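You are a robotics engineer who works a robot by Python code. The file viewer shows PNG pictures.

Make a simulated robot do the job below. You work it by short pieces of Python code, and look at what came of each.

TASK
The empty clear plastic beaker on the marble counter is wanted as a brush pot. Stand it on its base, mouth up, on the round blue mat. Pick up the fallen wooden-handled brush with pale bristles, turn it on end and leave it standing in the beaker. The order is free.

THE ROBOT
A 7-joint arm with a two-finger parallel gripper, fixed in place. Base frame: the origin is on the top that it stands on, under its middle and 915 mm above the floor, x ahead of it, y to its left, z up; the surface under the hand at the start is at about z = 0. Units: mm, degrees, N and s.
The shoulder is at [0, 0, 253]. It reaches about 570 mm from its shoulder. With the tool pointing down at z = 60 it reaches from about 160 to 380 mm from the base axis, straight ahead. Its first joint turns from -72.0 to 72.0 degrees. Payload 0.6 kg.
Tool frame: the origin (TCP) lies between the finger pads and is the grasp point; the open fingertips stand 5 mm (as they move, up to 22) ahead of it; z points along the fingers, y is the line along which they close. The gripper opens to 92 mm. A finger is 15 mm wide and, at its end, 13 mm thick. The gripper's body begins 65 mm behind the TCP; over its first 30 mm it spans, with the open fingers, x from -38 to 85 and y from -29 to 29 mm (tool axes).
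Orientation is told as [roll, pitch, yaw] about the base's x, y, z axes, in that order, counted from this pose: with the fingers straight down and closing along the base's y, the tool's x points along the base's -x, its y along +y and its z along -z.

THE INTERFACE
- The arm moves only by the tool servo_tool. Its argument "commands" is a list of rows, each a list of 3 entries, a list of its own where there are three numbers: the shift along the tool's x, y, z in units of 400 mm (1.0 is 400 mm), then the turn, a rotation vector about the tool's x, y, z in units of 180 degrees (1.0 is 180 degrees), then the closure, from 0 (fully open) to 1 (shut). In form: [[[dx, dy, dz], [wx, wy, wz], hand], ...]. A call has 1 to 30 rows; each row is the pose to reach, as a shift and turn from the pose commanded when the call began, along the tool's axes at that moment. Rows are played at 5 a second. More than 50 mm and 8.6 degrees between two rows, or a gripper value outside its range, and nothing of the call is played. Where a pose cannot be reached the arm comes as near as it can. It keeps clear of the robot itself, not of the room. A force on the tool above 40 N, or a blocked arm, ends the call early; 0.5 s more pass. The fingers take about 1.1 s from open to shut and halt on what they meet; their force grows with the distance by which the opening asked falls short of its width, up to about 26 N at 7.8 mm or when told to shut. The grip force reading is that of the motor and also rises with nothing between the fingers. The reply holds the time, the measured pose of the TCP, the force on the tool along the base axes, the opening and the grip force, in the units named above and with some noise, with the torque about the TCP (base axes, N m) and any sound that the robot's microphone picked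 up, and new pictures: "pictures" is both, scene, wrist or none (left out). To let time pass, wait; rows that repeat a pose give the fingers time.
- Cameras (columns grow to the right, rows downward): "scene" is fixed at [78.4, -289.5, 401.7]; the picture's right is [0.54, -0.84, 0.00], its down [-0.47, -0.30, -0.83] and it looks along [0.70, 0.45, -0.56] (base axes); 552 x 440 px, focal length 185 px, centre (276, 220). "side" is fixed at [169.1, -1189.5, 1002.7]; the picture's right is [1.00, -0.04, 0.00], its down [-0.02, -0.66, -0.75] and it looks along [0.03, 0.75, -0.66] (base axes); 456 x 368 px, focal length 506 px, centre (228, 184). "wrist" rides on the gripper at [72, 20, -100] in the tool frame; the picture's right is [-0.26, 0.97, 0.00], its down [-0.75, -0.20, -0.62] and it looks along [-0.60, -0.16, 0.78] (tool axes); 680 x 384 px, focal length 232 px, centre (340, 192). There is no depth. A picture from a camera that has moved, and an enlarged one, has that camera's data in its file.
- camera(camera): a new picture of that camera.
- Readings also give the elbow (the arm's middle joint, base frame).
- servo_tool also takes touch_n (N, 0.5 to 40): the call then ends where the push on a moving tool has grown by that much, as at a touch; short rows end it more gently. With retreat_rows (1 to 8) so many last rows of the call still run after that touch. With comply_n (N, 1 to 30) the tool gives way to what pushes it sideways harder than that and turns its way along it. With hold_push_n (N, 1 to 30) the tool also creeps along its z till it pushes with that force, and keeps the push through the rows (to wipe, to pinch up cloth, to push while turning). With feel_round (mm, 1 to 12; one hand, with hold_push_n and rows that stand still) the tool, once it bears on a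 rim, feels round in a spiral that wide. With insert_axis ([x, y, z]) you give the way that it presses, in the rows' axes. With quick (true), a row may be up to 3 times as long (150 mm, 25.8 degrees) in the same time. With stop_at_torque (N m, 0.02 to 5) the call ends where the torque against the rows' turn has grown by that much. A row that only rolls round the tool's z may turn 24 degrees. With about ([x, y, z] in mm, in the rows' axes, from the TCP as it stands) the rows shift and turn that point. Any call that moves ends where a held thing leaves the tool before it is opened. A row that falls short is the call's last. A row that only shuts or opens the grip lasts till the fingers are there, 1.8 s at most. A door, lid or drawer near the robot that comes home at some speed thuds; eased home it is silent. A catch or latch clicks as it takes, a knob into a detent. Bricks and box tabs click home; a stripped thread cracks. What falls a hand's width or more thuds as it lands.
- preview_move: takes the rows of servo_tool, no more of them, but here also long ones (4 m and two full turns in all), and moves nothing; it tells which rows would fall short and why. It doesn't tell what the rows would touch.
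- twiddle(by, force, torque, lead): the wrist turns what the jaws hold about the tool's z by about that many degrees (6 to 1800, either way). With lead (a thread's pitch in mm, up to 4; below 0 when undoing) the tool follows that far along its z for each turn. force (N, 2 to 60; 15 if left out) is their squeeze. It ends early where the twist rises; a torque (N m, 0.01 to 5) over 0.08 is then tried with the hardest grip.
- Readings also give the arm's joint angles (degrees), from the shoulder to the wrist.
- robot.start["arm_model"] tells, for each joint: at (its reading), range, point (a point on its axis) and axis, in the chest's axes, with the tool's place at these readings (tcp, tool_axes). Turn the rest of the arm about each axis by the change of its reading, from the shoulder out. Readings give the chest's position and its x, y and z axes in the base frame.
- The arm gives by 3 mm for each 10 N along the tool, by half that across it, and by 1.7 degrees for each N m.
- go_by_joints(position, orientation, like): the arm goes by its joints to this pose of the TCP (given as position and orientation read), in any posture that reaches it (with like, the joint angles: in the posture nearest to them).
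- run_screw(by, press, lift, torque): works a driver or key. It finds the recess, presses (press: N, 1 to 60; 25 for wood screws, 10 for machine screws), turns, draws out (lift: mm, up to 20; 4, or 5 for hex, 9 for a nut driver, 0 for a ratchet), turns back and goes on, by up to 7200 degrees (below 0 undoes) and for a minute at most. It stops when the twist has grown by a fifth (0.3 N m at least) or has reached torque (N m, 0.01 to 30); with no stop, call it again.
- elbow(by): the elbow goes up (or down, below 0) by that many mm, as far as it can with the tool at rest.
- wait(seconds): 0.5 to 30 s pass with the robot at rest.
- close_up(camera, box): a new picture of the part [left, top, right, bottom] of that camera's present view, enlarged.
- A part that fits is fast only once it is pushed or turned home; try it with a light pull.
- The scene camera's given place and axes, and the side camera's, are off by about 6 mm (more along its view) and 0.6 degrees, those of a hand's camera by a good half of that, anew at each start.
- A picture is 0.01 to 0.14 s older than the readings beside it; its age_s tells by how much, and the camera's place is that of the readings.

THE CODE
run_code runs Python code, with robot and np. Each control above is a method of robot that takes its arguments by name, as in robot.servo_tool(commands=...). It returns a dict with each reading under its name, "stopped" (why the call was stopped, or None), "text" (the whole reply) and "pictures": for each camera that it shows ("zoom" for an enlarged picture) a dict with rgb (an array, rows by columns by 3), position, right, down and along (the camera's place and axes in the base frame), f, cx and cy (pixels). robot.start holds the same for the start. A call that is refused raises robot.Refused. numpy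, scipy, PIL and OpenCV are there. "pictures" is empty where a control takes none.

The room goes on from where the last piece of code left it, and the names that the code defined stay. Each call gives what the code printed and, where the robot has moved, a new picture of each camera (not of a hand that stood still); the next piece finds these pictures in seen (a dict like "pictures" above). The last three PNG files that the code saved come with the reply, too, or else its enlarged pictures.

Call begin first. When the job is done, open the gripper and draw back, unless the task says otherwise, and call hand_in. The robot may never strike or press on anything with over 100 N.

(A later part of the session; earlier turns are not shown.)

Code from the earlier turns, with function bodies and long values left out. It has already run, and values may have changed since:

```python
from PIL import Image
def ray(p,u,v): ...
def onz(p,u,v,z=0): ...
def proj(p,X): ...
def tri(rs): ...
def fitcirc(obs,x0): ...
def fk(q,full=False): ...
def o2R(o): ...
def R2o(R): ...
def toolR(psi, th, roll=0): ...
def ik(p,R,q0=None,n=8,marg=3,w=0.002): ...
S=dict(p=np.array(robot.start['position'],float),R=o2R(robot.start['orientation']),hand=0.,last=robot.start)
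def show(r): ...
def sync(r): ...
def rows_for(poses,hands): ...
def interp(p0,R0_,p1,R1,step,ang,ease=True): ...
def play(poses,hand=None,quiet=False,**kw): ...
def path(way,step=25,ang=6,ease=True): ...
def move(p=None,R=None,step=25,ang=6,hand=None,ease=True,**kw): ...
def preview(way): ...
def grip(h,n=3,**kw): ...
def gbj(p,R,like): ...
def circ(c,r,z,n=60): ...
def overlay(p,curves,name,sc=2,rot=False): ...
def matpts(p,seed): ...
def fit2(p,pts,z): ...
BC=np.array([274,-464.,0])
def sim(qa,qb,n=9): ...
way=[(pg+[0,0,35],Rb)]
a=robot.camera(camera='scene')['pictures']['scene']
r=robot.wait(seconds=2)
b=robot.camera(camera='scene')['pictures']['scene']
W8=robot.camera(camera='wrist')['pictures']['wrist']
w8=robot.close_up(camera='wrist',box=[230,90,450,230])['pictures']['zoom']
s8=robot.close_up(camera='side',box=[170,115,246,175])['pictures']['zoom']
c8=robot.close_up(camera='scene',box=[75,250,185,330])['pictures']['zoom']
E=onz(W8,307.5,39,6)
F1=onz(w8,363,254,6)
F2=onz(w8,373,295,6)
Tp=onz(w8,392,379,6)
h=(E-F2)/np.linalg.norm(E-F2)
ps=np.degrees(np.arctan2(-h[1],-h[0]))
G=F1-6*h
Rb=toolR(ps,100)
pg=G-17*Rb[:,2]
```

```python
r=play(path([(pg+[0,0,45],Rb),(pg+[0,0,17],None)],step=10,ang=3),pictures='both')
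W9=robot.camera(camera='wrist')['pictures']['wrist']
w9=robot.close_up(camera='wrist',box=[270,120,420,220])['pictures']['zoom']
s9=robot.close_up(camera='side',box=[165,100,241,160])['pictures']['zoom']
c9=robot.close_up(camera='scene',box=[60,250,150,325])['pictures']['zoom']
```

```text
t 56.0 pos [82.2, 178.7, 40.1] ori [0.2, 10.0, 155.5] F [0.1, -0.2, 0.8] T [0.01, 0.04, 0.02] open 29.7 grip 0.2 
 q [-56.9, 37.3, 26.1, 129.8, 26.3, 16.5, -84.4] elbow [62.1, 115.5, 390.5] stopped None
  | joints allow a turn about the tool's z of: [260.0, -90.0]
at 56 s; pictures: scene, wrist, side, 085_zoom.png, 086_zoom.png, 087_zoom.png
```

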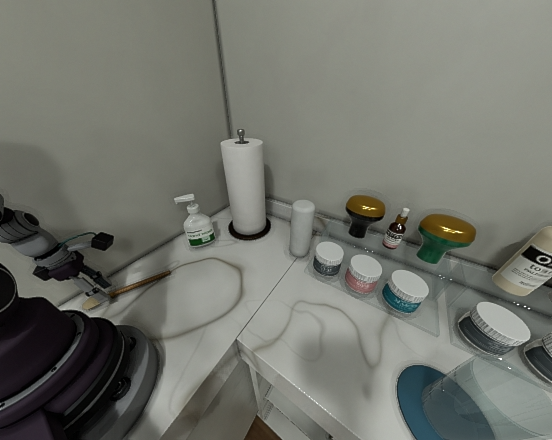

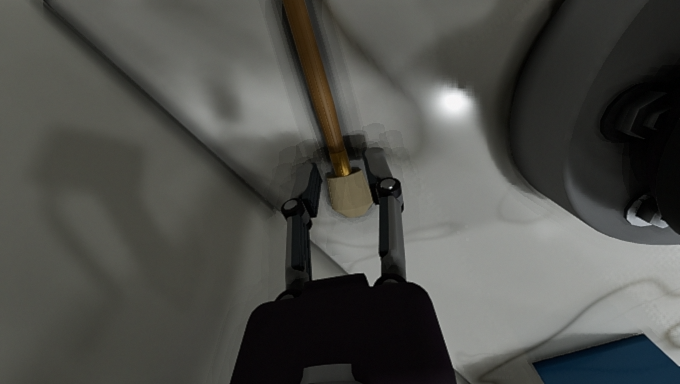

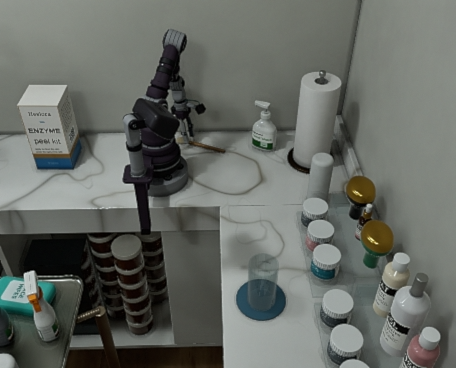

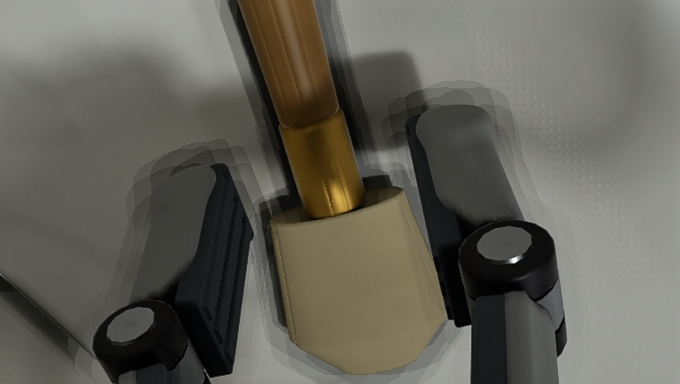

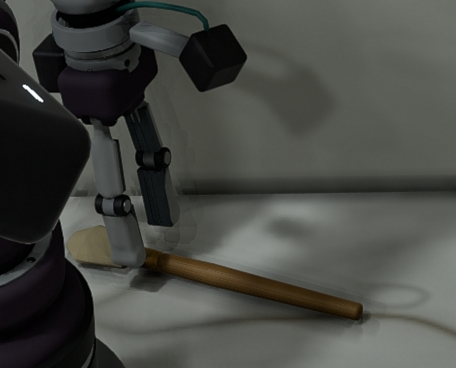

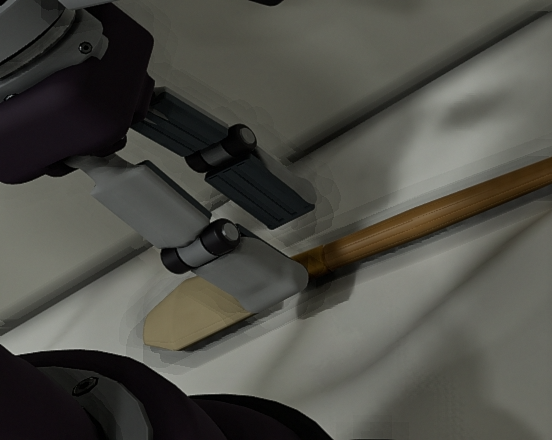

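```python
pm=np.array(r['position']);Rm=o2R(r['orientation'])
def T(x,y,z): return pm+Rm@np.array([x,y,z])
for nm,p in (('w',w9),('s',s9),('c',c9)):
    print(nm,[proj(p,T(x,-14.85,21)).round() for x in (7.5,-7.5)],[proj(p,T(x,14.85,21)).round() for x in (7.5,-7.5)])
print('wrist F1,F2',onz(w9,310,121,6),onz(w9,334,203,6))
print('tri w8,w9',tri([ray(w9,310,121),ray(w8,363,254)]))
print('side far tip',onz(s9,158,226,T(0,-15,21)[2]),'scene',onz(c9,293,217,T(0,-15,21)[2]),'model',T(0,-14.85,21))
print('F1 side',onz(s9,162,263,6),'scene',onz(c9,326,257,6))
```

```text
w [array([205., 145.]), array([236., 221.])] [array([391., 100.]), array([411., 181.])]
s [array([163., 219.]), array([139., 217.])] [array([140., 248.]), array([116., 246.])]
c [array([321., 218.]), array([278., 239.])] [array([315., 273.]), array([270., 296.])]
wrist F1,F2 [ 87.7 176.2   6. ] [ 73.3 182.6   6. ]
tri w8,w9 (array([ 84. , 179.6,  -9.1]), [np.float64(0.6064648458504627), np.float64(0.6064648458504286)])
side far tip [ 95.5 183.2  19.4] scene [ 92.5 199.2  19.4] model [ 91.7 190.6  19.4]
F1 side [ 97.4 166.9   6. ] scene [ 92.1 182.7   6. ]
at 56 s; pictures: none, as the robot has not moved
```

```python
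pg2=pg+2.5*h
r=move(pg2+[0,0,9],step=4)
r=move(pg2+[0,0,-5],step=1.2,ease=False,touch_n=2.5,pictures='both')
w10=robot.close_up(camera='wrist',box=[270,110,420,210])['pictures']['zoom']
c10=robot.close_up(camera='scene',box=[60,255,150,330])['pictures']['zoom']
```

```text
t 56.9 pos [82.8, 176.9, 32.1] ori [0.2, 9.9, 155.5] F [0.1, 0.2, -0.5] T [0.02, 0.03, 0.02] open 29.7 grip 0.0 
 q [-56.9, 39.5, 25.4, 129.6, 26.5, 14.4, -84.8] elbow [65.8, 121.2, 386.9] stopped None
  | joints allow a turn about the tool's z of: [260.0, -80.0]
OFF 4.8 0.2
t 59.4 pos [82.3, 177.1, 22.3] ori [0.1, 9.9, 155.5] F [-1.2, -0.1, 0.1] T [0.02, 0.01, 0.0] open 29.7 grip 0.1 
 q [-57.4, 42.5, 24.7, 128.8, 26.8, 12.1, -84.7] elbow [70.8, 127.2, 378.6] stopped stopped in row 10: the force on the tool changed by as much as was asked; the commanded pose now lies on the row's line, as far along as the tool got
  | joints allow a turn about the tool's z of: [260.0, -90.0]
  | stopped in row 10: the force on the tool changed by as much as was asked; the commanded pose now lies on the row's line, as far along as the tool got
at 59 s; pictures: scene, wrist, side, 091_zoom.png, 092_zoom.png
```

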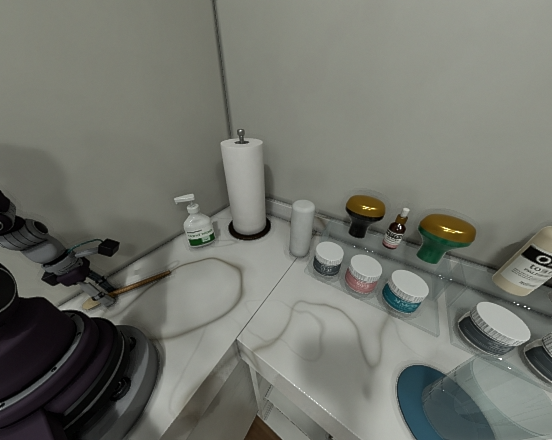

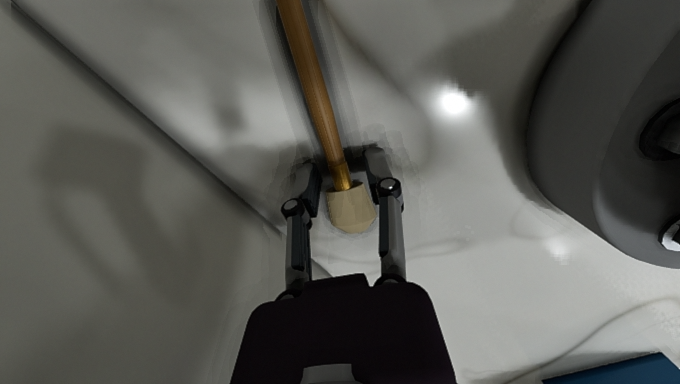

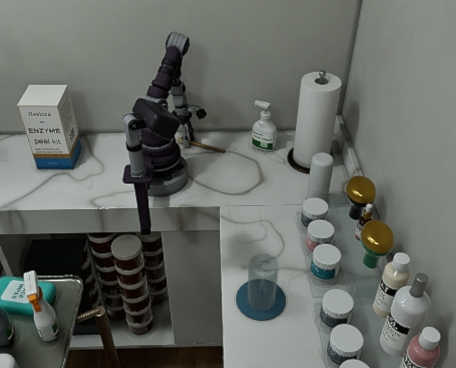

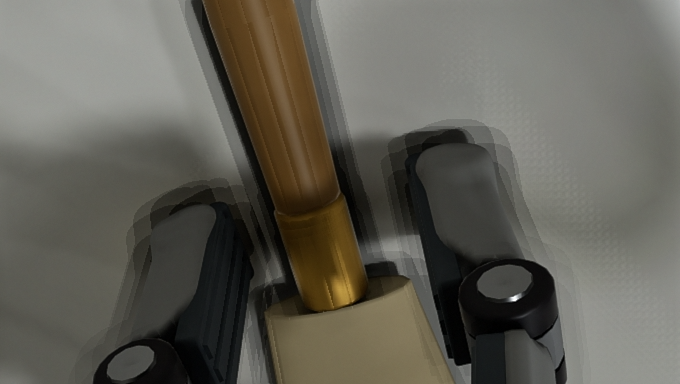

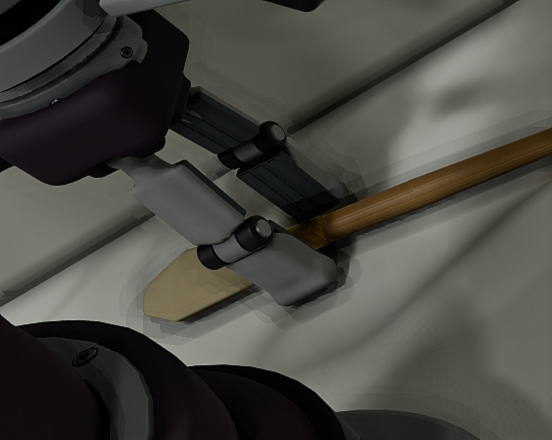

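```python
r=move(S['p']+[0,0,1.6]+1.0*h,step=2,quiet=True)
r=grip(0.82,3)
r=grip(0.90,3)
r=grip(1.0,3,pictures='both')
w11=robot.close_up(camera='wrist',box=[270,110,420,210])['pictures']['zoom']
c11=robot.close_up(camera='scene',box=[60,255,150,330])['pictures']['zoom']
```

```text
t 61.6 pos [85.5, 177.3, 24.0] ori [0.2, 9.9, 155.5] F [0.4, 0.4, 0.3] T [0.02, -0.05, 0.02] open 16.6 grip 0.1 
 q [-57.0, 41.8, 24.7, 129.0, 26.6, 12.5, -85.1] elbow [71.3, 124.2, 379.9] stopped None
  | mean force: [-0.07, 0.0, 0.25]
  | joints allow a turn about the tool's z of: [260.0, -80.0]
t 62.6 pos [85.5, 177.3, 24.0] ori [0.2, 9.9, 155.5] F [-0.7, -0.3, 0.0] T [-0.01, 0.02, -0.01] open 12.2 grip 10.8 
 q [-57.0, 41.8, 24.7, 129.0, 26.6, 12.5, -85.1] elbow [71.3, 124.2, 379.9] stopped None
  | mean force: [0.17, 0.28, 0.34]
  | joints allow a turn about the tool's z of: [260.0, -80.0]
t 63.6 pos [85.5, 177.3, 24.0] ori [0.2, 9.9, 155.5] F [-0.1, -0.2, 1.2] T [0.0, 0.0, -0.01] open 12.2 grip 26.5 
 q [-57.0, 41.8, 24.7, 129.0, 26.5, 12.5, -85.1] elbow [71.3, 124.2, 379.9] stopped None
  | mean force: [0.06, 0.14, 0.13]
  | joints allow a turn about the tool's z of: [260.0, -80.0]
at 64 s; pictures: scene, wrist, side, 098_zoom.png, 099_zoom.png
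```

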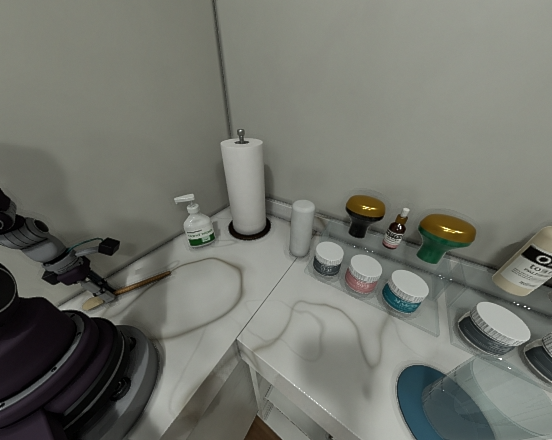

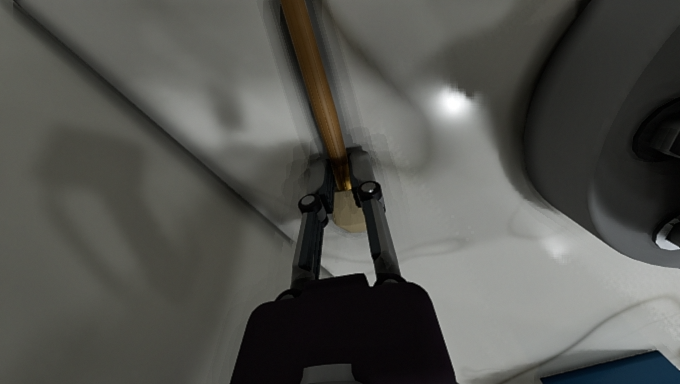

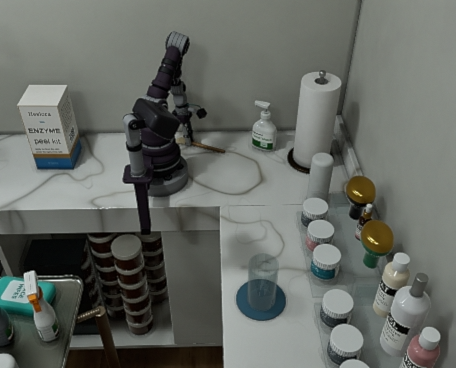

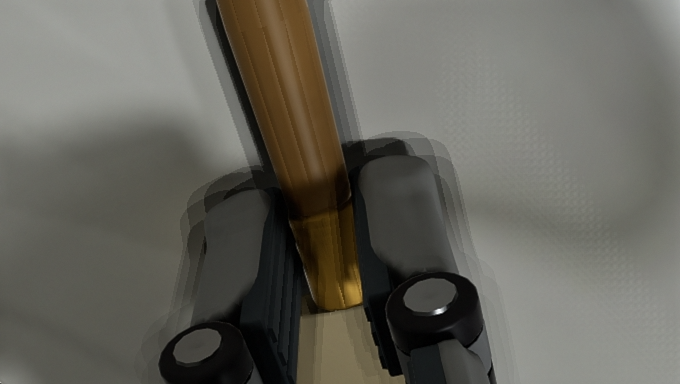

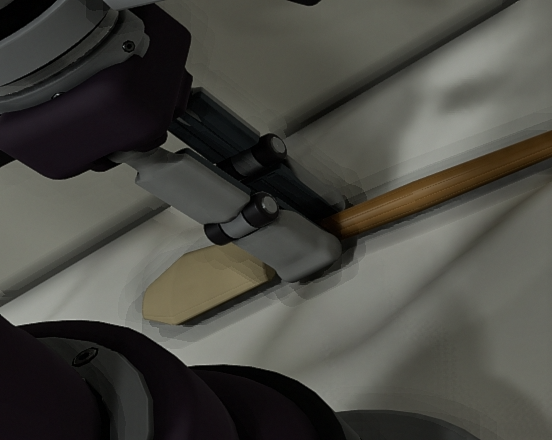

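```python
Pgr=np.array(r['position']);Rgr=o2R(r['orientation'])
r=move(S['p']+[0,0,20],step=5,quiet=True)
r=move((130,150,130),step=15,pictures='both')
s12=robot.close_up(camera='side',box=[165,75,265,160])['pictures']['zoom']
c12=robot.close_up(camera='scene',box=[60,190,210,310])['pictures']['zoom']
```

```text
t 67.5 pos [131.5, 149.1, 129.8] ori [0.2, 9.9, 155.5] F [0.0, -0.6, 0.1] T [0.01, -0.01, -0.01] open 12.2 grip 25.6 
 q [-41.5, 8.8, 21.5, 130.1, 17.2, 40.0, -104.0] elbow [31.5, 41.9, 437.8] stopped None
  | joints allow a turn about the tool's z of: [270.0, -60.0]
at 68 s; pictures: scene, wrist, side, 103_zoom.png, 104_zoom.png
```

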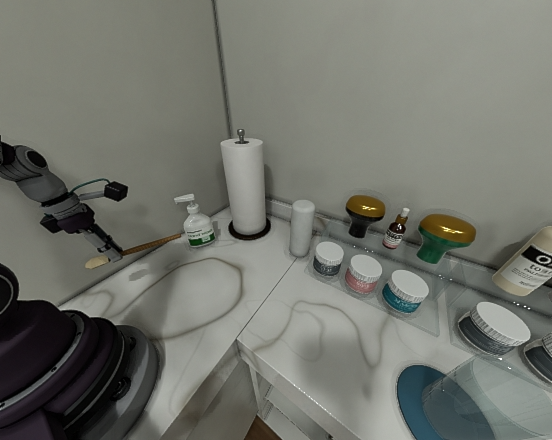

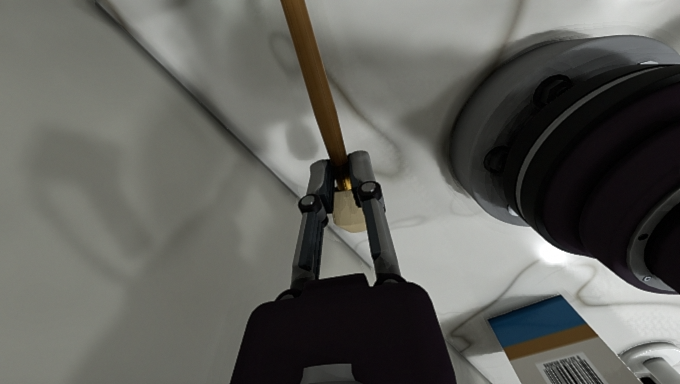

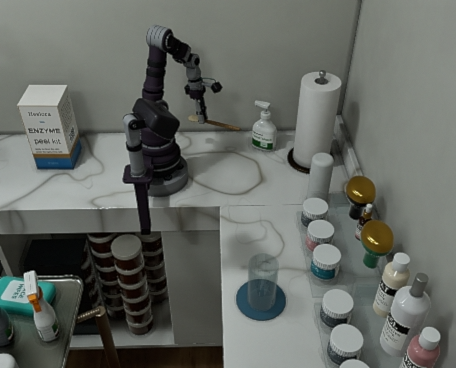

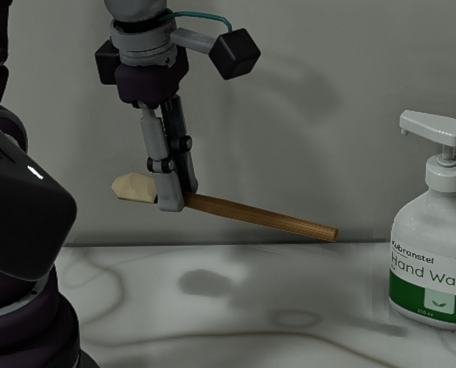

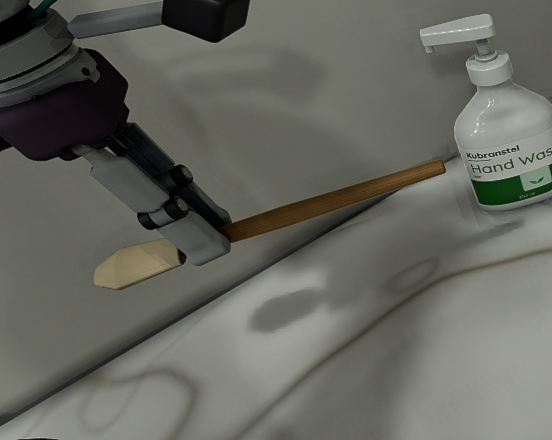

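```python
pm=np.array(r['position']);Rm=o2R(r['orientation'])
X,res=tri([ray(s12,337,235),ray(c12,444,167)]);print('end',X,res,Rm.T@(X-pm))
X,res=tri([ray(s12,111,186),ray(c12,95,276)]);print('tip',X,res,Rm.T@(X-pm))
Et=np.array([122,0,39.]);Tt=np.array([-50,0,9.])
way=[((210,90,150),toolR(115,92)),((270,10,160),toolR(55,88)),((290,-70,170),toolR(-5,80)),((285,-190,200),toolR(-42,48)),((275,-330,240),toolR(-60,15))]
q=np.array(r['joint angles'])
for p,R in path(way,60,20,False):
    e,q=ik(p,R,q0=q,n=1);pts=fk(q,True)[2];En=p+R@Et;print(p,e,q.round(),'end',En.round(),round(np.hypot(*En[:2])),'tip',(p+R@Tt).round(),'elb',pts[3].round(),'wr',pts[5].round())
preview(way)
```

```text
end [252.6 104.3 106. ] [np.float64(3.767237395283959), np.float64(3.7672373952838965)] [122.8  -9.6  45.6]
tip [ 88.7 134.3 133.6] [np.float64(6.0586350331311145), np.float64(6.058635033131174)] [-31.7  31.2  -9.3]
[156.7 130.  136.7] 0.0 [ -38.    8.   12.  127.   12.   43. -101.] end [256.  53. 113.] 261 tip [119. 160. 121.] elb [ 36.  34. 438.] wr [137. 143. 319.]
[183.3 110.  143.3] 0.0 [-35.  10.   2. 122.   7.  47. -97.] end [261.  13. 114.] 262 tip [153. 149. 130.] elb [ 44.  31. 437.] wr [173. 120. 327.]
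[210.  90. 150.] 0.0 [-31.  13.  -6. 115.   1.  52. -91.] end [262. -22. 115.] 263 tip [189. 135. 139.] elb [ 57.  31. 433.] wr [207.  96. 334.]
[225.   70.  152.5] 0.0 [-27.  14. -11. 112.  -3.  53. -81.] end [247. -51. 116.] 252 tip [216. 119. 143.] elb [ 63.  28. 431.] wr [223.  73. 336.]
[240.  50. 155.] 0.0 [-24.  17. -15. 109.  -7.  55. -70.] end [230. -72. 116.] 241 tip [244. 100. 146.] elb [ 71.  25. 429.] wr [238.  50. 339.]
[255.   30.  157.5] 0.0 [-19.  19. -18. 104. -12.  56. -58.] end [214. -84. 116.] 230 tip [272.  77. 149.] elb [ 81.  20. 425.] wr [253.  27. 341.]
[270.  10. 160.] 0.0 [-13.  23. -19.  98. -17.  58. -45.] end [201. -89. 117.] 220 tip [299.  51. 153.] elb [ 93.  14. 420.] wr [266.   5. 344.]
[275.  -10.  162.5] 0.0 [-10.  22. -21.  99. -18.  56. -34.] end [184. -87. 115.] 204 tip [314.  22. 157.] elb [ 91.   8. 421.] wr [264. -16. 346.]
[280. -30. 165.] 0.0 [ -7.  22. -23.  99. -20.  54. -22.] end [174. -80. 113.] 192 tip [326.  -9. 161.] elb [ 91.   3. 421.] wr [261. -35. 348.]
[285.  -50.  167.5] 0.0 [ -5.  22. -25.  98. -20.  52. -11.] end [172. -71. 112.] 186 tip [335. -41. 166.] elb [ 91.  -1. 421.] wr [259. -52. 350.]
[290. -70. 170.] 0.0 [ -3.  23. -27.  97. -21.  51.   1.] end [177. -60. 110.] 187 tip [341. -74. 170.] elb [ 93.  -5. 420.] wr [258. -67. 351.]
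[ 288.3 -110.   180. ] 0.0 [ -6.  17. -33. 107. -12.  38.   1.] end [191. -83. 101.] 209 tip [ 336. -124.  189.] elb [ 73.  -5. 430.] wr [229. -84. 352.]
[ 286.7 -150.   190. ] 0.0 [ -7.  13. -37. 113.  -5.  24.   5.] end [ 212. -112.   93.] 240 tip [ 328. -173.  208.] elb [ 62.  -6. 434.] wr [207. -97. 347.]
[ 285. -190.  200.] 0.0 [ -7.  14. -40. 117.  -0.  11.  13.] end [ 237. -147.   89.] 279 tip [ 317. -219.  227.] elb [ 63.  -7. 434.] wr [ 194. -108.  337.]
[ 281.7 -236.7  213.3] 0.0 [ -5.  18. -45. 118.   1.  -3.  15.] end [ 252. -207.   92.] 326 tip [ 307. -264.  248.] elb [ 75.  -9. 429.] wr [ 185. -126.  324.]
[ 278.3 -283.3  226.7] 0.0 [ -1.  27. -48. 115.   1. -16.  21.] end [ 265. -270.  100.] 379 tip [ 297. -307.  268.] elb [100. -14. 416.] wr [ 183. -148.  307.]
[ 275. -330.  240.] 0.0 [  3.  39. -51. 109.   4. -26.  34.] end [ 278. -335.  112.] 436 tip [ 286. -349.  286.] elb [130. -25. 391.] wr [ 186. -176.  288.]
would fall short: row 23, 24, 25, 26, 27, 28, 29, 30 (row 23: joint 5, 7 at its end (1 is at the shoulder); short by 14.0 mm and 133.0 degrees; another posture of the arm reaches the last pose)
at 68 s; pictures: scene, wrist, side
```

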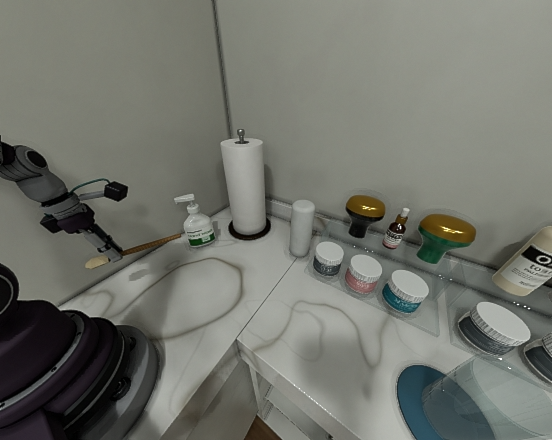

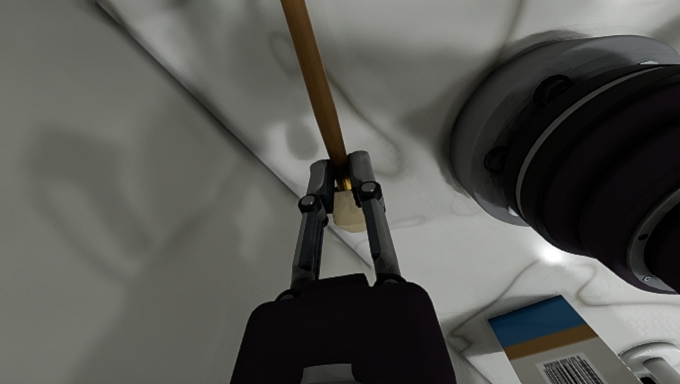

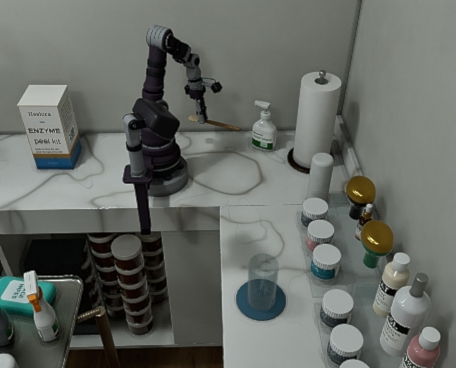

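```python
preview(way[:3])
r=play(path(way[:3],step=20,ang=6))
pC=np.array([285,-300,235.]);RC=toolR(-55,12)
e,qC=ik(pC,RC,q0=[20,30,-25,112,5,-35,20],n=1);print(e,qC)
def sim2(qa,qb,n=9):
    for s in np.linspace(0,1,n):
        t,R,pts=fk(np.array(qa)+(np.array(qb)-np.array(qa))*s,True);print(t.round(),'end',(t+R@Et).round(),'tip',(t+R@Tt).round(),'wrist',pts[5].round(),'elb',pts[3].round())
sim2(r['joint angles'],qC)
```

```text
every row is in reach
t 76.1 pos [292.5, -69.4, 169.1] ori [0.0, -10.3, -4.8] F [0.0, 0.0, -0.3] T [0.0, 0.02, -0.02] open 12.2 grip 25.8 
 q [17.6, 21.2, 3.8, 97.2, -0.3, 51.5, -9.1] elbow [88.1, -23.0, 422.9] stopped None
  | joints allow a turn about the tool's z of: [220.0, -200.0]
0.0 [ 16.4  30.3 -24.  116.3  18.  -37.2  26.8]
[292. -70. 171.] end [179. -61. 110.] tip [342. -74. 171.] wrist [259. -67. 352.] elb [ 86. -26. 422.]
[ 306. -101.  164.] end [204. -78.  90.] tip [ 355. -113.  170.] wrist [254. -80. 339.] elb [ 89. -28. 420.]
[ 315. -135.  161.] end [ 227. -103.   74.] tip [ 360. -153.  174.] wrist [247. -93. 327.] elb [ 92. -30. 418.]
[ 320. -169.  163.] end [ 248. -133.   63.] tip [ 360. -193.  183.] wrist [ 239. -105.  315.] elb [ 94. -32. 416.]
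[ 319. -203.  169.] end [ 264. -169.   59.] tip [ 354. -229.  196.] wrist [ 230. -116.  305.] elb [ 97. -34. 414.]
[ 314. -234.  181.] end [ 277. -207.   61.] tip [ 343. -260.  214.] wrist [ 219. -127.  296.] elb [ 99. -36. 413.]
[ 307. -262.  196.] end [ 285. -245.   71.] tip [ 329. -286.  235.] wrist [ 208. -136.  287.] elb [102. -37. 411.]
[ 296. -284.  214.] end [ 290. -280.   86.] tip [ 313. -305.  258.] wrist [ 195. -145.  280.] elb [104. -39. 409.]
[ 285. -300.  235.] end [ 292. -310.  108.] tip [ 296. -316.  282.] wrist [ 182. -153.  273.] elb [106. -41. 407.]
at 76 s; pictures: scene, wrist, side
```

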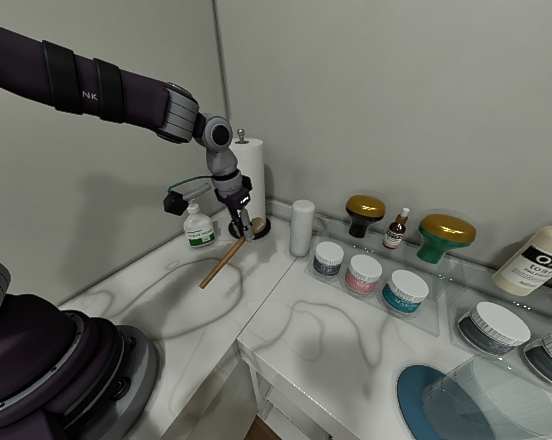

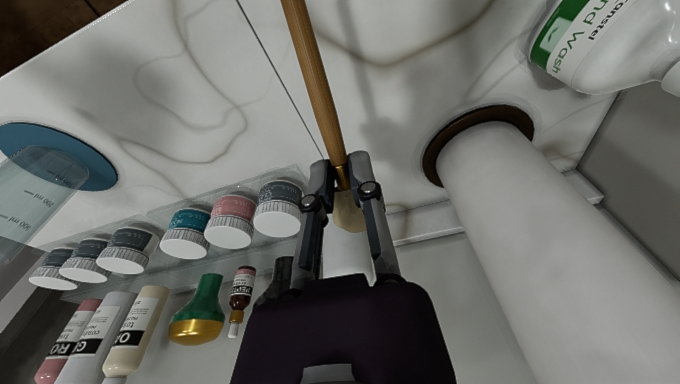

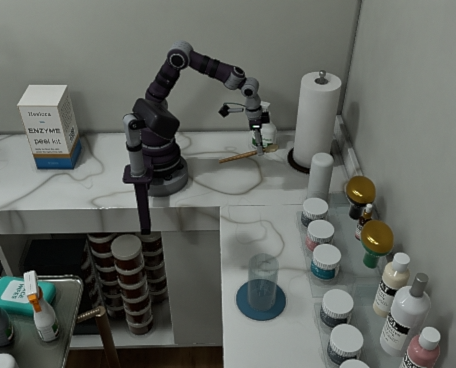

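```python
pC=np.array([285,-305,275.]);RC=toolR(-56,10)
e,qC=ik(pC,RC,q0=qC,n=1);print(e,qC)
sim2(r['joint angles'],qC,5)
r=gbj(pC,RC,qC)
s13=robot.close_up(camera='side',box=[205,140,335,300])['pictures']['zoom']
c13=robot.close_up(camera='scene',box=[330,220,552,420])['pictures']['zoom']
```

```text
0.0 [ 16.   23.5 -24.7 113.2  17.3 -30.4  21.8]
[292. -70. 171.] end [179. -61. 110.] tip [342. -74. 171.] wrist [259. -67. 352.] elb [ 86. -26. 422.]
[ 316. -135.  172.] end [ 229. -105.   84.] tip [ 362. -152.  186.] wrist [246. -93. 337.] elb [ 87. -28. 421.]
[ 322. -203.  192.] end [ 268. -173.   80.] tip [ 357. -227.  220.] wrist [ 229. -116.  324.] elb [ 88. -31. 420.]
[ 310. -263.  228.] end [ 290. -250.  102.] tip [ 332. -286.  267.] wrist [ 208. -137.  314.] elb [ 88. -33. 420.]
[ 285. -305.  275.] end [ 295. -319.  148.] tip [ 295. -320.  323.] wrist [ 184. -155.  307.] elb [ 88. -35. 419.]
t 78.3 pos [285.2, -306.3, 275.7] ori [-0.8, -80.0, -55.4] F [0.0, -0.7, 0.4] T [0.03, 0.0, 0.01] open 12.2 grip 25.8 
 q [17.2, 23.3, -23.2, 113.1, 17.9, -30.4, 21.4] elbow [88.5, -33.6, 419.1] stopped None
at 78 s; pictures: scene, wrist, side, 113_zoom.png, 114_zoom.png
```

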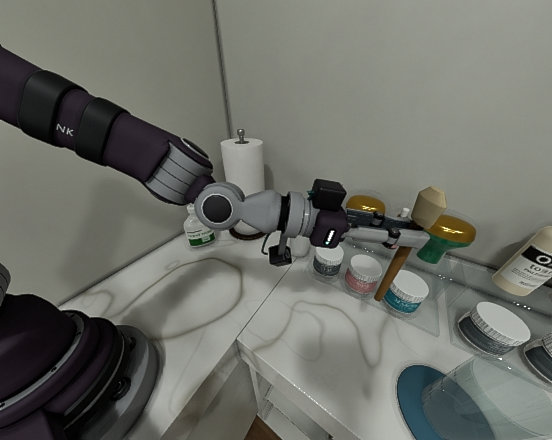

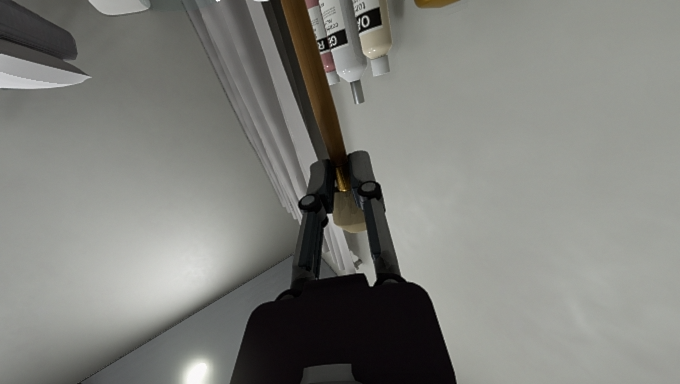

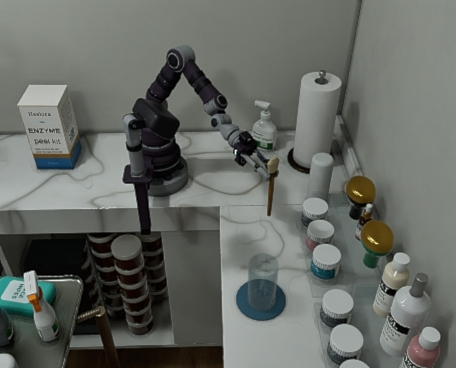

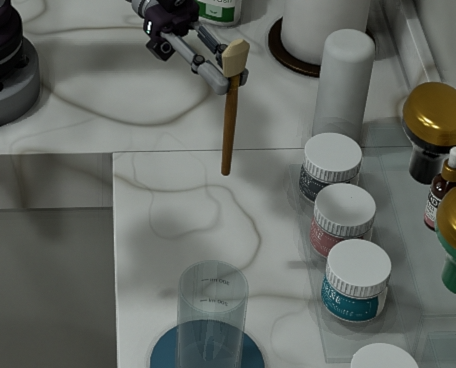

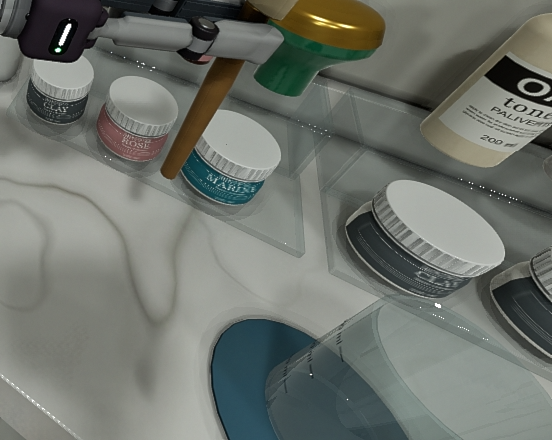

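```python
pm=np.array(r['position']);Rm=o2R(r['orientation'])
X,res=tri([ray(s13,225.5,172),ray(c13,169,173)]);print('end',X,res,Rm.T@(X-pm))
print('pred',pm+Rm@Et,proj(s13,pm+Rm@Et),proj(c13,pm+Rm@Et),'tip finger',proj(s13,pm+Rm@[0,-12,22]),proj(c13,pm+Rm@[0,-19,22]))
PS=-61
hm=np.array([np.cos(np.radians(PS)),np.sin(np.radians(PS)),0])
def poseE(off,z,th):
    R=toolR(PS,th);return BC+hm*off+[0,0,z]-R@Et,R
way=[poseE(-70,162,10),poseE(0,162,10),poseE(0,115,10),poseE(-12,60,16),poseE(-20,12,20)]
q=np.array(r['joint angles'])
for p,R in way:
    e,q=ik(p,R,q0=q,n=1);pts=fk(q,True)[2];print(p,e,q.round(),'elb',pts[3].round(),'wr',pts[5].round())
preview(way)
```

```text
end [ 296.5 -328.6  152.1] [np.float64(1.3104935838166873), np.float64(1.3104935838165994)] [117.4  -2.7  45.9]
pred [ 294.5 -320.8  148.8] [221.8 169.9] [154.3 170.3] tip finger [221.8  86.7] [255.9  52.8]
[ 231.7 -387.7  288.9] 0.0 [ 30.  30. -37. 100.  -6. -26.  14.] elb [ 89. -68. 408.] wr [ 144. -229.  321.]
[ 265.7 -448.9  288.9] 0.0 [ 41.  51. -37.  63.  -9. -11.  25.] elb [ 111. -115.  357.] wr [ 178. -290.  321.]
[ 265.7 -448.9  241.9] 0.0 [ 41.  57. -33.  67.  -5. -20.  25.] elb [ 119. -121.  341.] wr [ 178. -290.  274.]
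[ 266.3 -450.1  188. ] 0.0 [ 43.  64. -32.  64.  -5. -19.  26.] elb [ 123. -131.  318.] wr [ 181. -295.  239.]
[ 266.8 -450.9  140. ] 0.0 [ 46.  72. -28.  58.  -4. -17.  26.] elb [ 123. -142.  292.] wr [ 183. -300.  203.]
every row is in reach
at 78 s; pictures: scene, wrist, side
```

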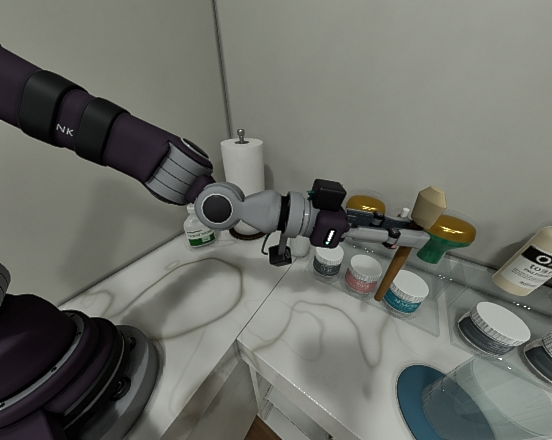

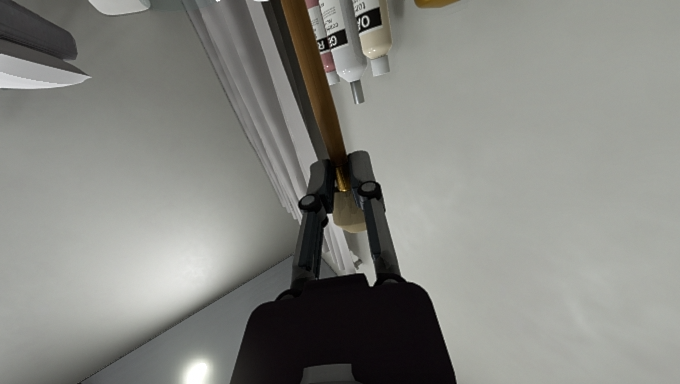

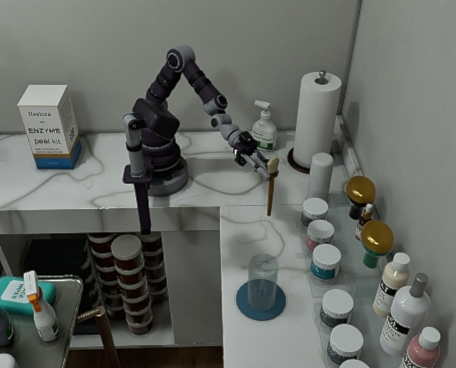

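```python
Et=np.array([121,-1,41.])
r=play(path([poseE(-70,162,10),poseE(0,160,10)],step=15,ang=4),pictures='both')
s14=robot.close_up(camera='side',box=[205,170,335,325])['pictures']['zoom']
c14=robot.close_up(camera='scene',box=[400,280,552,440])['pictures']['zoom']
overlay(s14,[circ(BC,33,134),[BC+[0,0,z] for z in range(0,161,8)]],'ov.png')
overlay(c14,[circ(BC,33,134),[BC+[0,0,z] for z in range(0,161,8)]],'ov2.png')
```

```text
t 81.9 pos [265.6, -446.5, 287.7] ori [-0.5, -80.1, -60.3] F [-0.6, -0.1, 0.4] T [0.0, -0.03, -0.01] open 12.2 grip 26.0 
 q [44.1, 48.9, -28.4, 65.2, -6.3, -12.0, 18.9] elbow [103.1, -115.9, 361.6] stopped None
  | joints allow a turn about the tool's z of: [180.0, -300.0]
at 82 s; pictures: scene, wrist, side, ov.png, ov2.png
```

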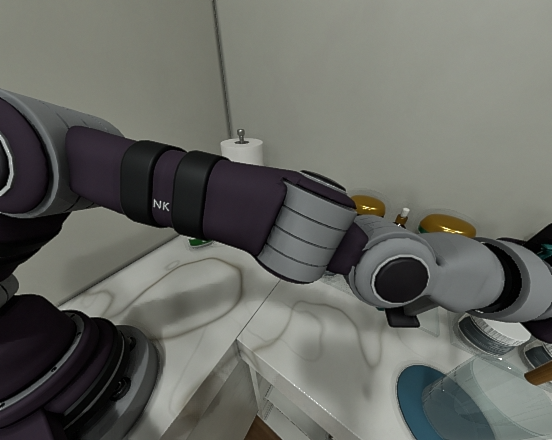

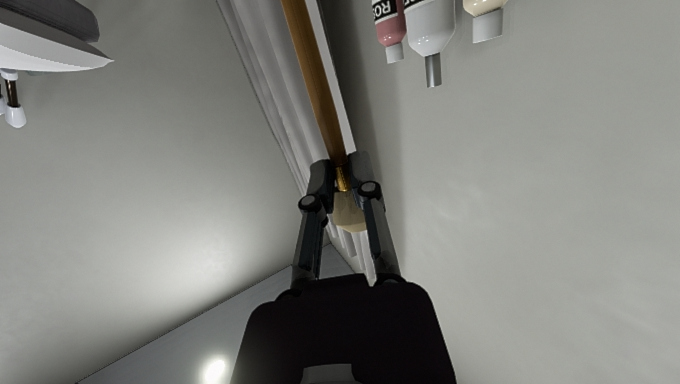

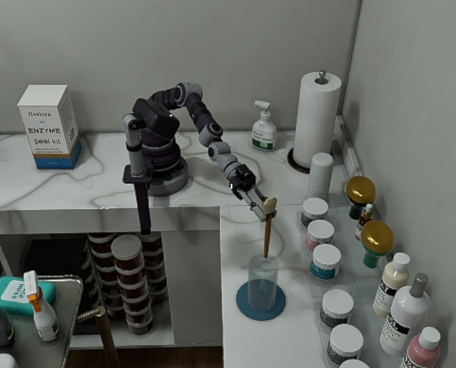

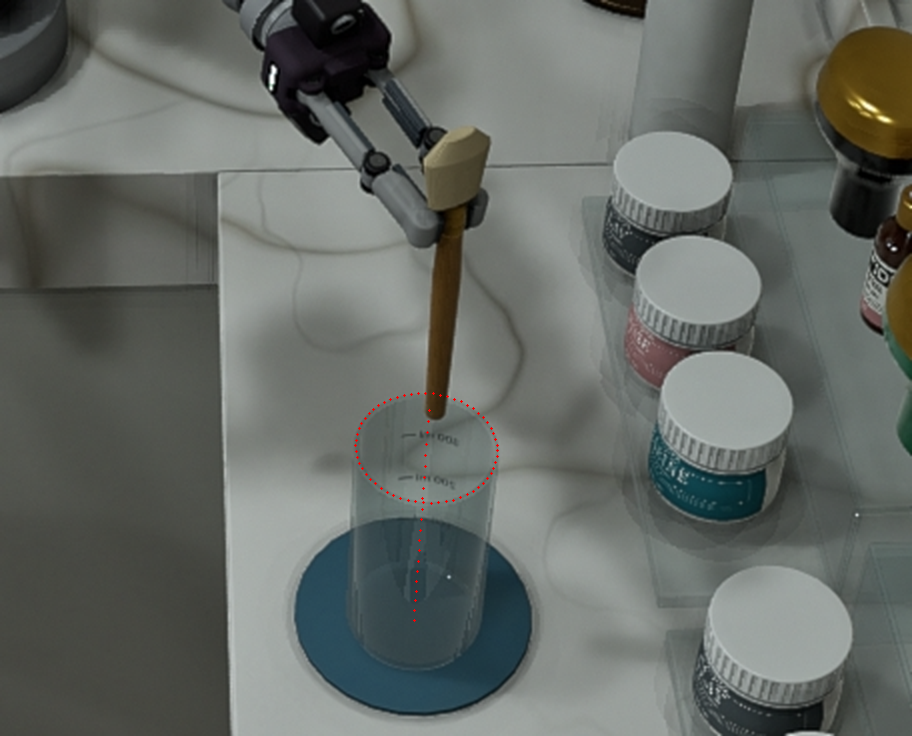

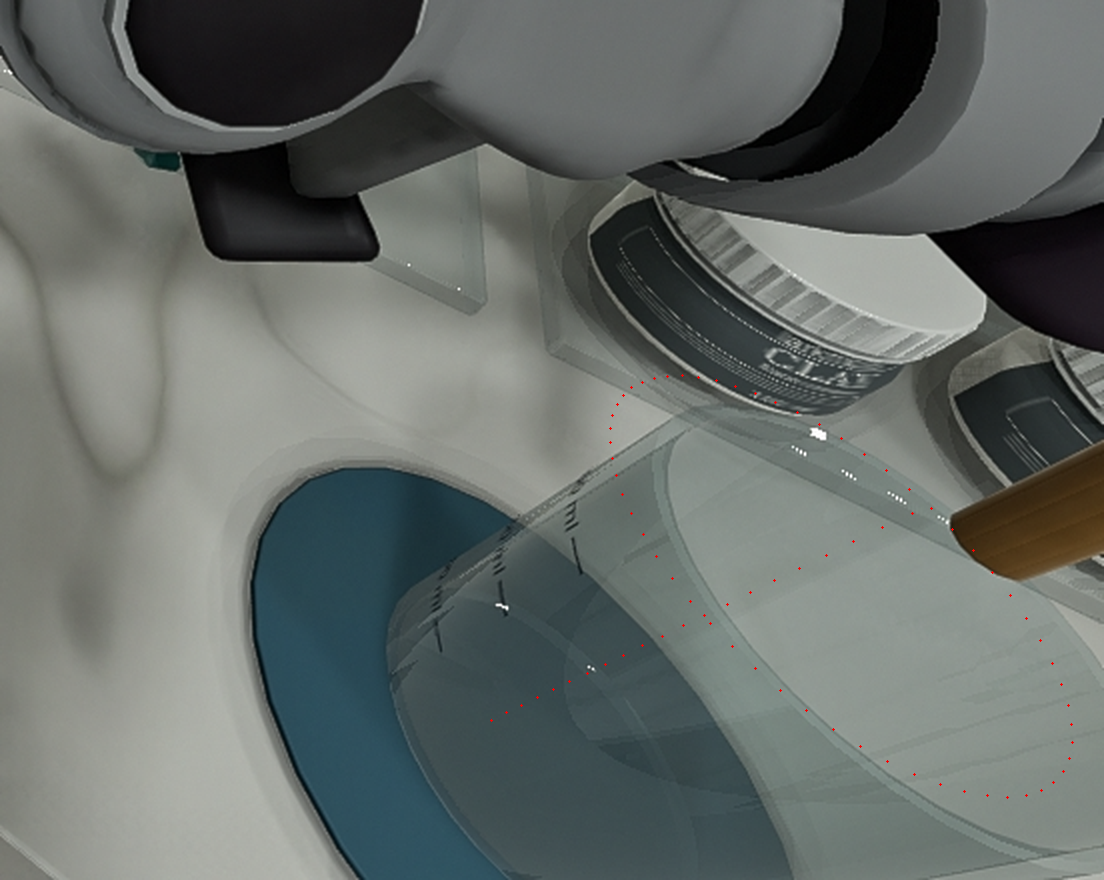

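```python
BC=np.array([272.5,-464,0])
r=play(path([poseE(0,110,10)],step=6,ang=2,ease=False),touch_n=3)
if not r['stopped']:
    r=play(path([poseE(-14,32,18)],step=5,ang=2,ease=False),touch_n=3,pictures='both')
W15=robot.camera(camera='wrist')['pictures']['wrist']
s15=robot.close_up(camera='side',box=[215,220,315,325])['pictures']['zoom']
overlay(W15,[circ(BC,33,134),circ(BC,33,4)],'ov.png')
Image.fromarray(s15['rgb']).resize((912,736),Image.LANCZOS).save('s.png')
```

```text
t 84.4 pos [263.2, -447.1, 235.2] ori [-0.5, -80.0, -60.5] F [0.7, -0.2, -0.4] T [0.0, -0.01, 0.02] open 12.2 grip 25.8 
 q [44.3, 55.3, -26.5, 69.7, -3.3, -22.3, 20.0] elbow [113.0, -121.7, 342.6] stopped None
  | joints allow a turn about the tool's z of: [180.0, -310.0]
t 88.2 pos [266.4, -450.0, 158.9] ori [0.1, -72.0, -61.0] F [-0.1, 0.0, -0.3] T [-0.01, 0.0, 0.0] open 12.2 grip 25.9 
 q [47.0, 67.3, -24.0, 61.8, -3.1, -18.9, 21.2] elbow [119.8, -139.4, 308.5] stopped None
  | joints allow a turn about the tool's z of: [190.0, -300.0]
at 88 s; pictures: scene, wrist, side, ov.png, s.png
```

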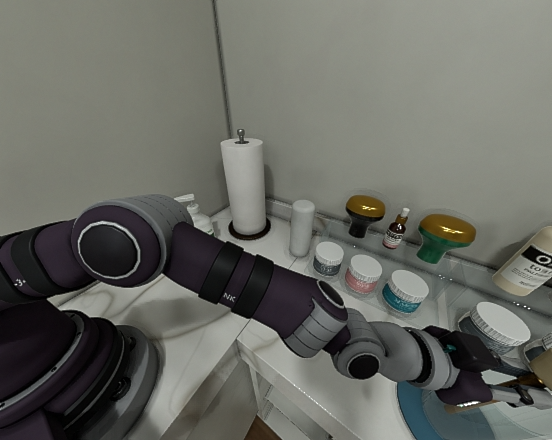

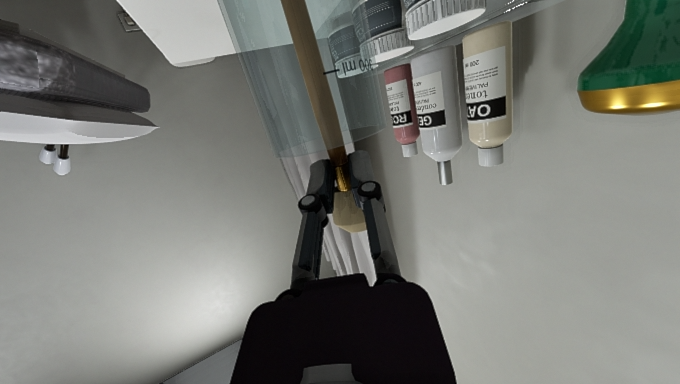

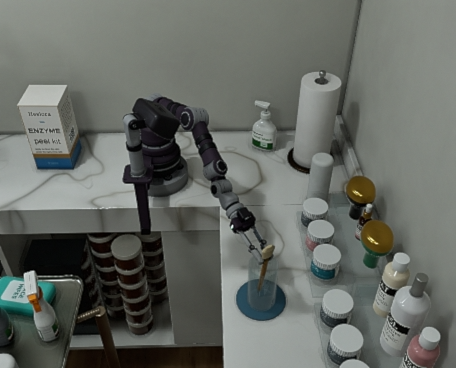

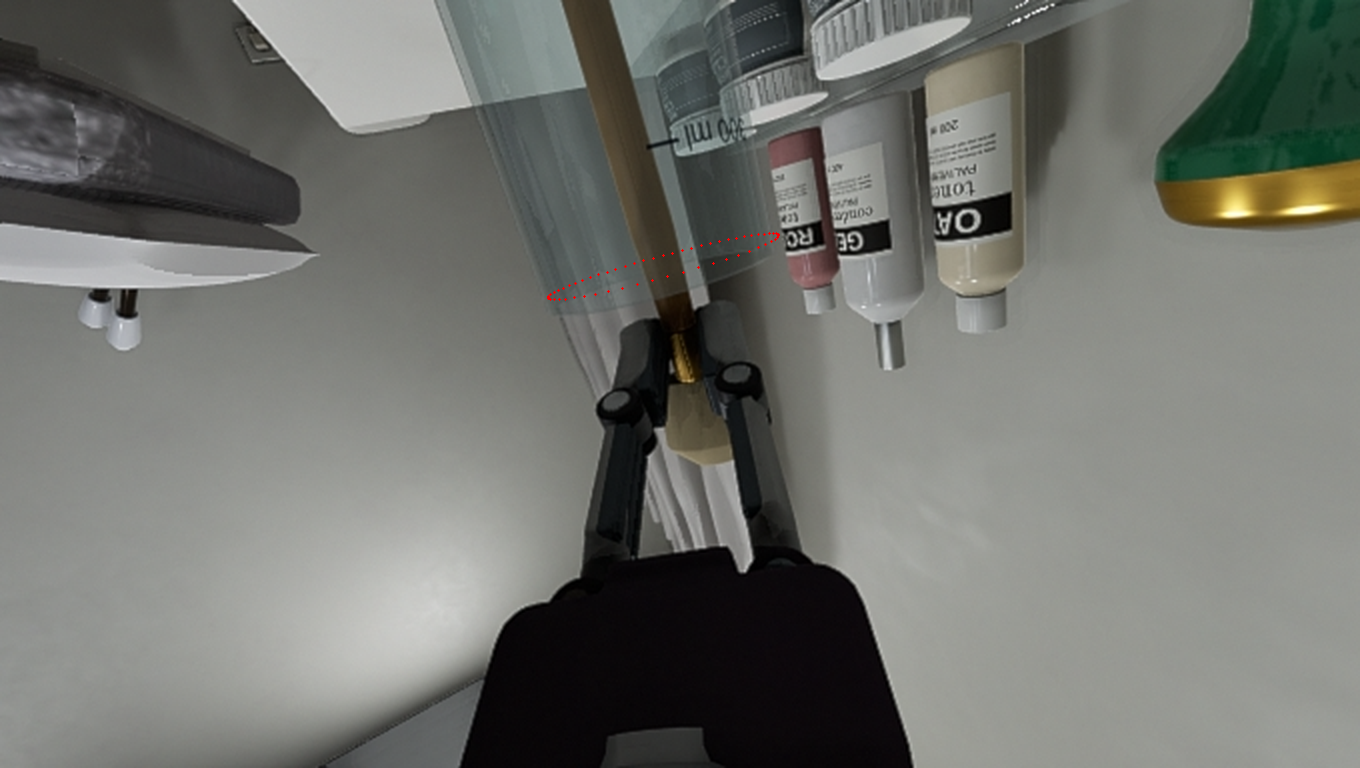

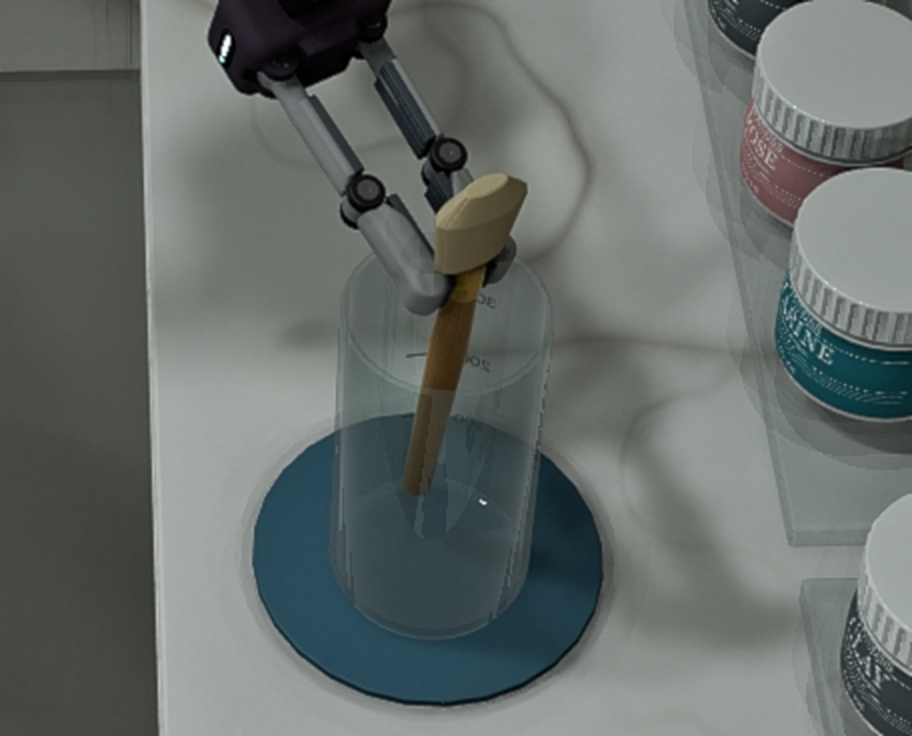

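```python
BC=np.array([272,-464.3,0])
r=play(path([poseE(-19,17,21)],step=2,ang=1,ease=False),touch_n=2,pictures='both')
w16=robot.close_up(camera='wrist',box=[250,130,430,240])['pictures']['zoom']
s16=robot.close_up(camera='side',box=[225,235,305,320])['pictures']['zoom']
c16=robot.close_up(camera='scene',box=[430,340,552,440])['pictures']['zoom']
```

```text
t 90.4 pos [265.2, -451.1, 145.3] ori [-0.4, -69.1, -60.5] F [-0.6, -0.7, 0.1] T [0.03, 0.04, -0.02] open 12.2 grip 26.1 
 q [48.1, 70.4, -23.7, 57.1, -4.1, -14.8, 21.1] elbow [119.3, -142.8, 296.7] stopped None
  | joints allow a turn about the tool's z of: [190.0, -310.0]
at 90 s; pictures: scene, wrist, side, 128_zoom.png, 129_zoom.png, 130_zoom.png
```

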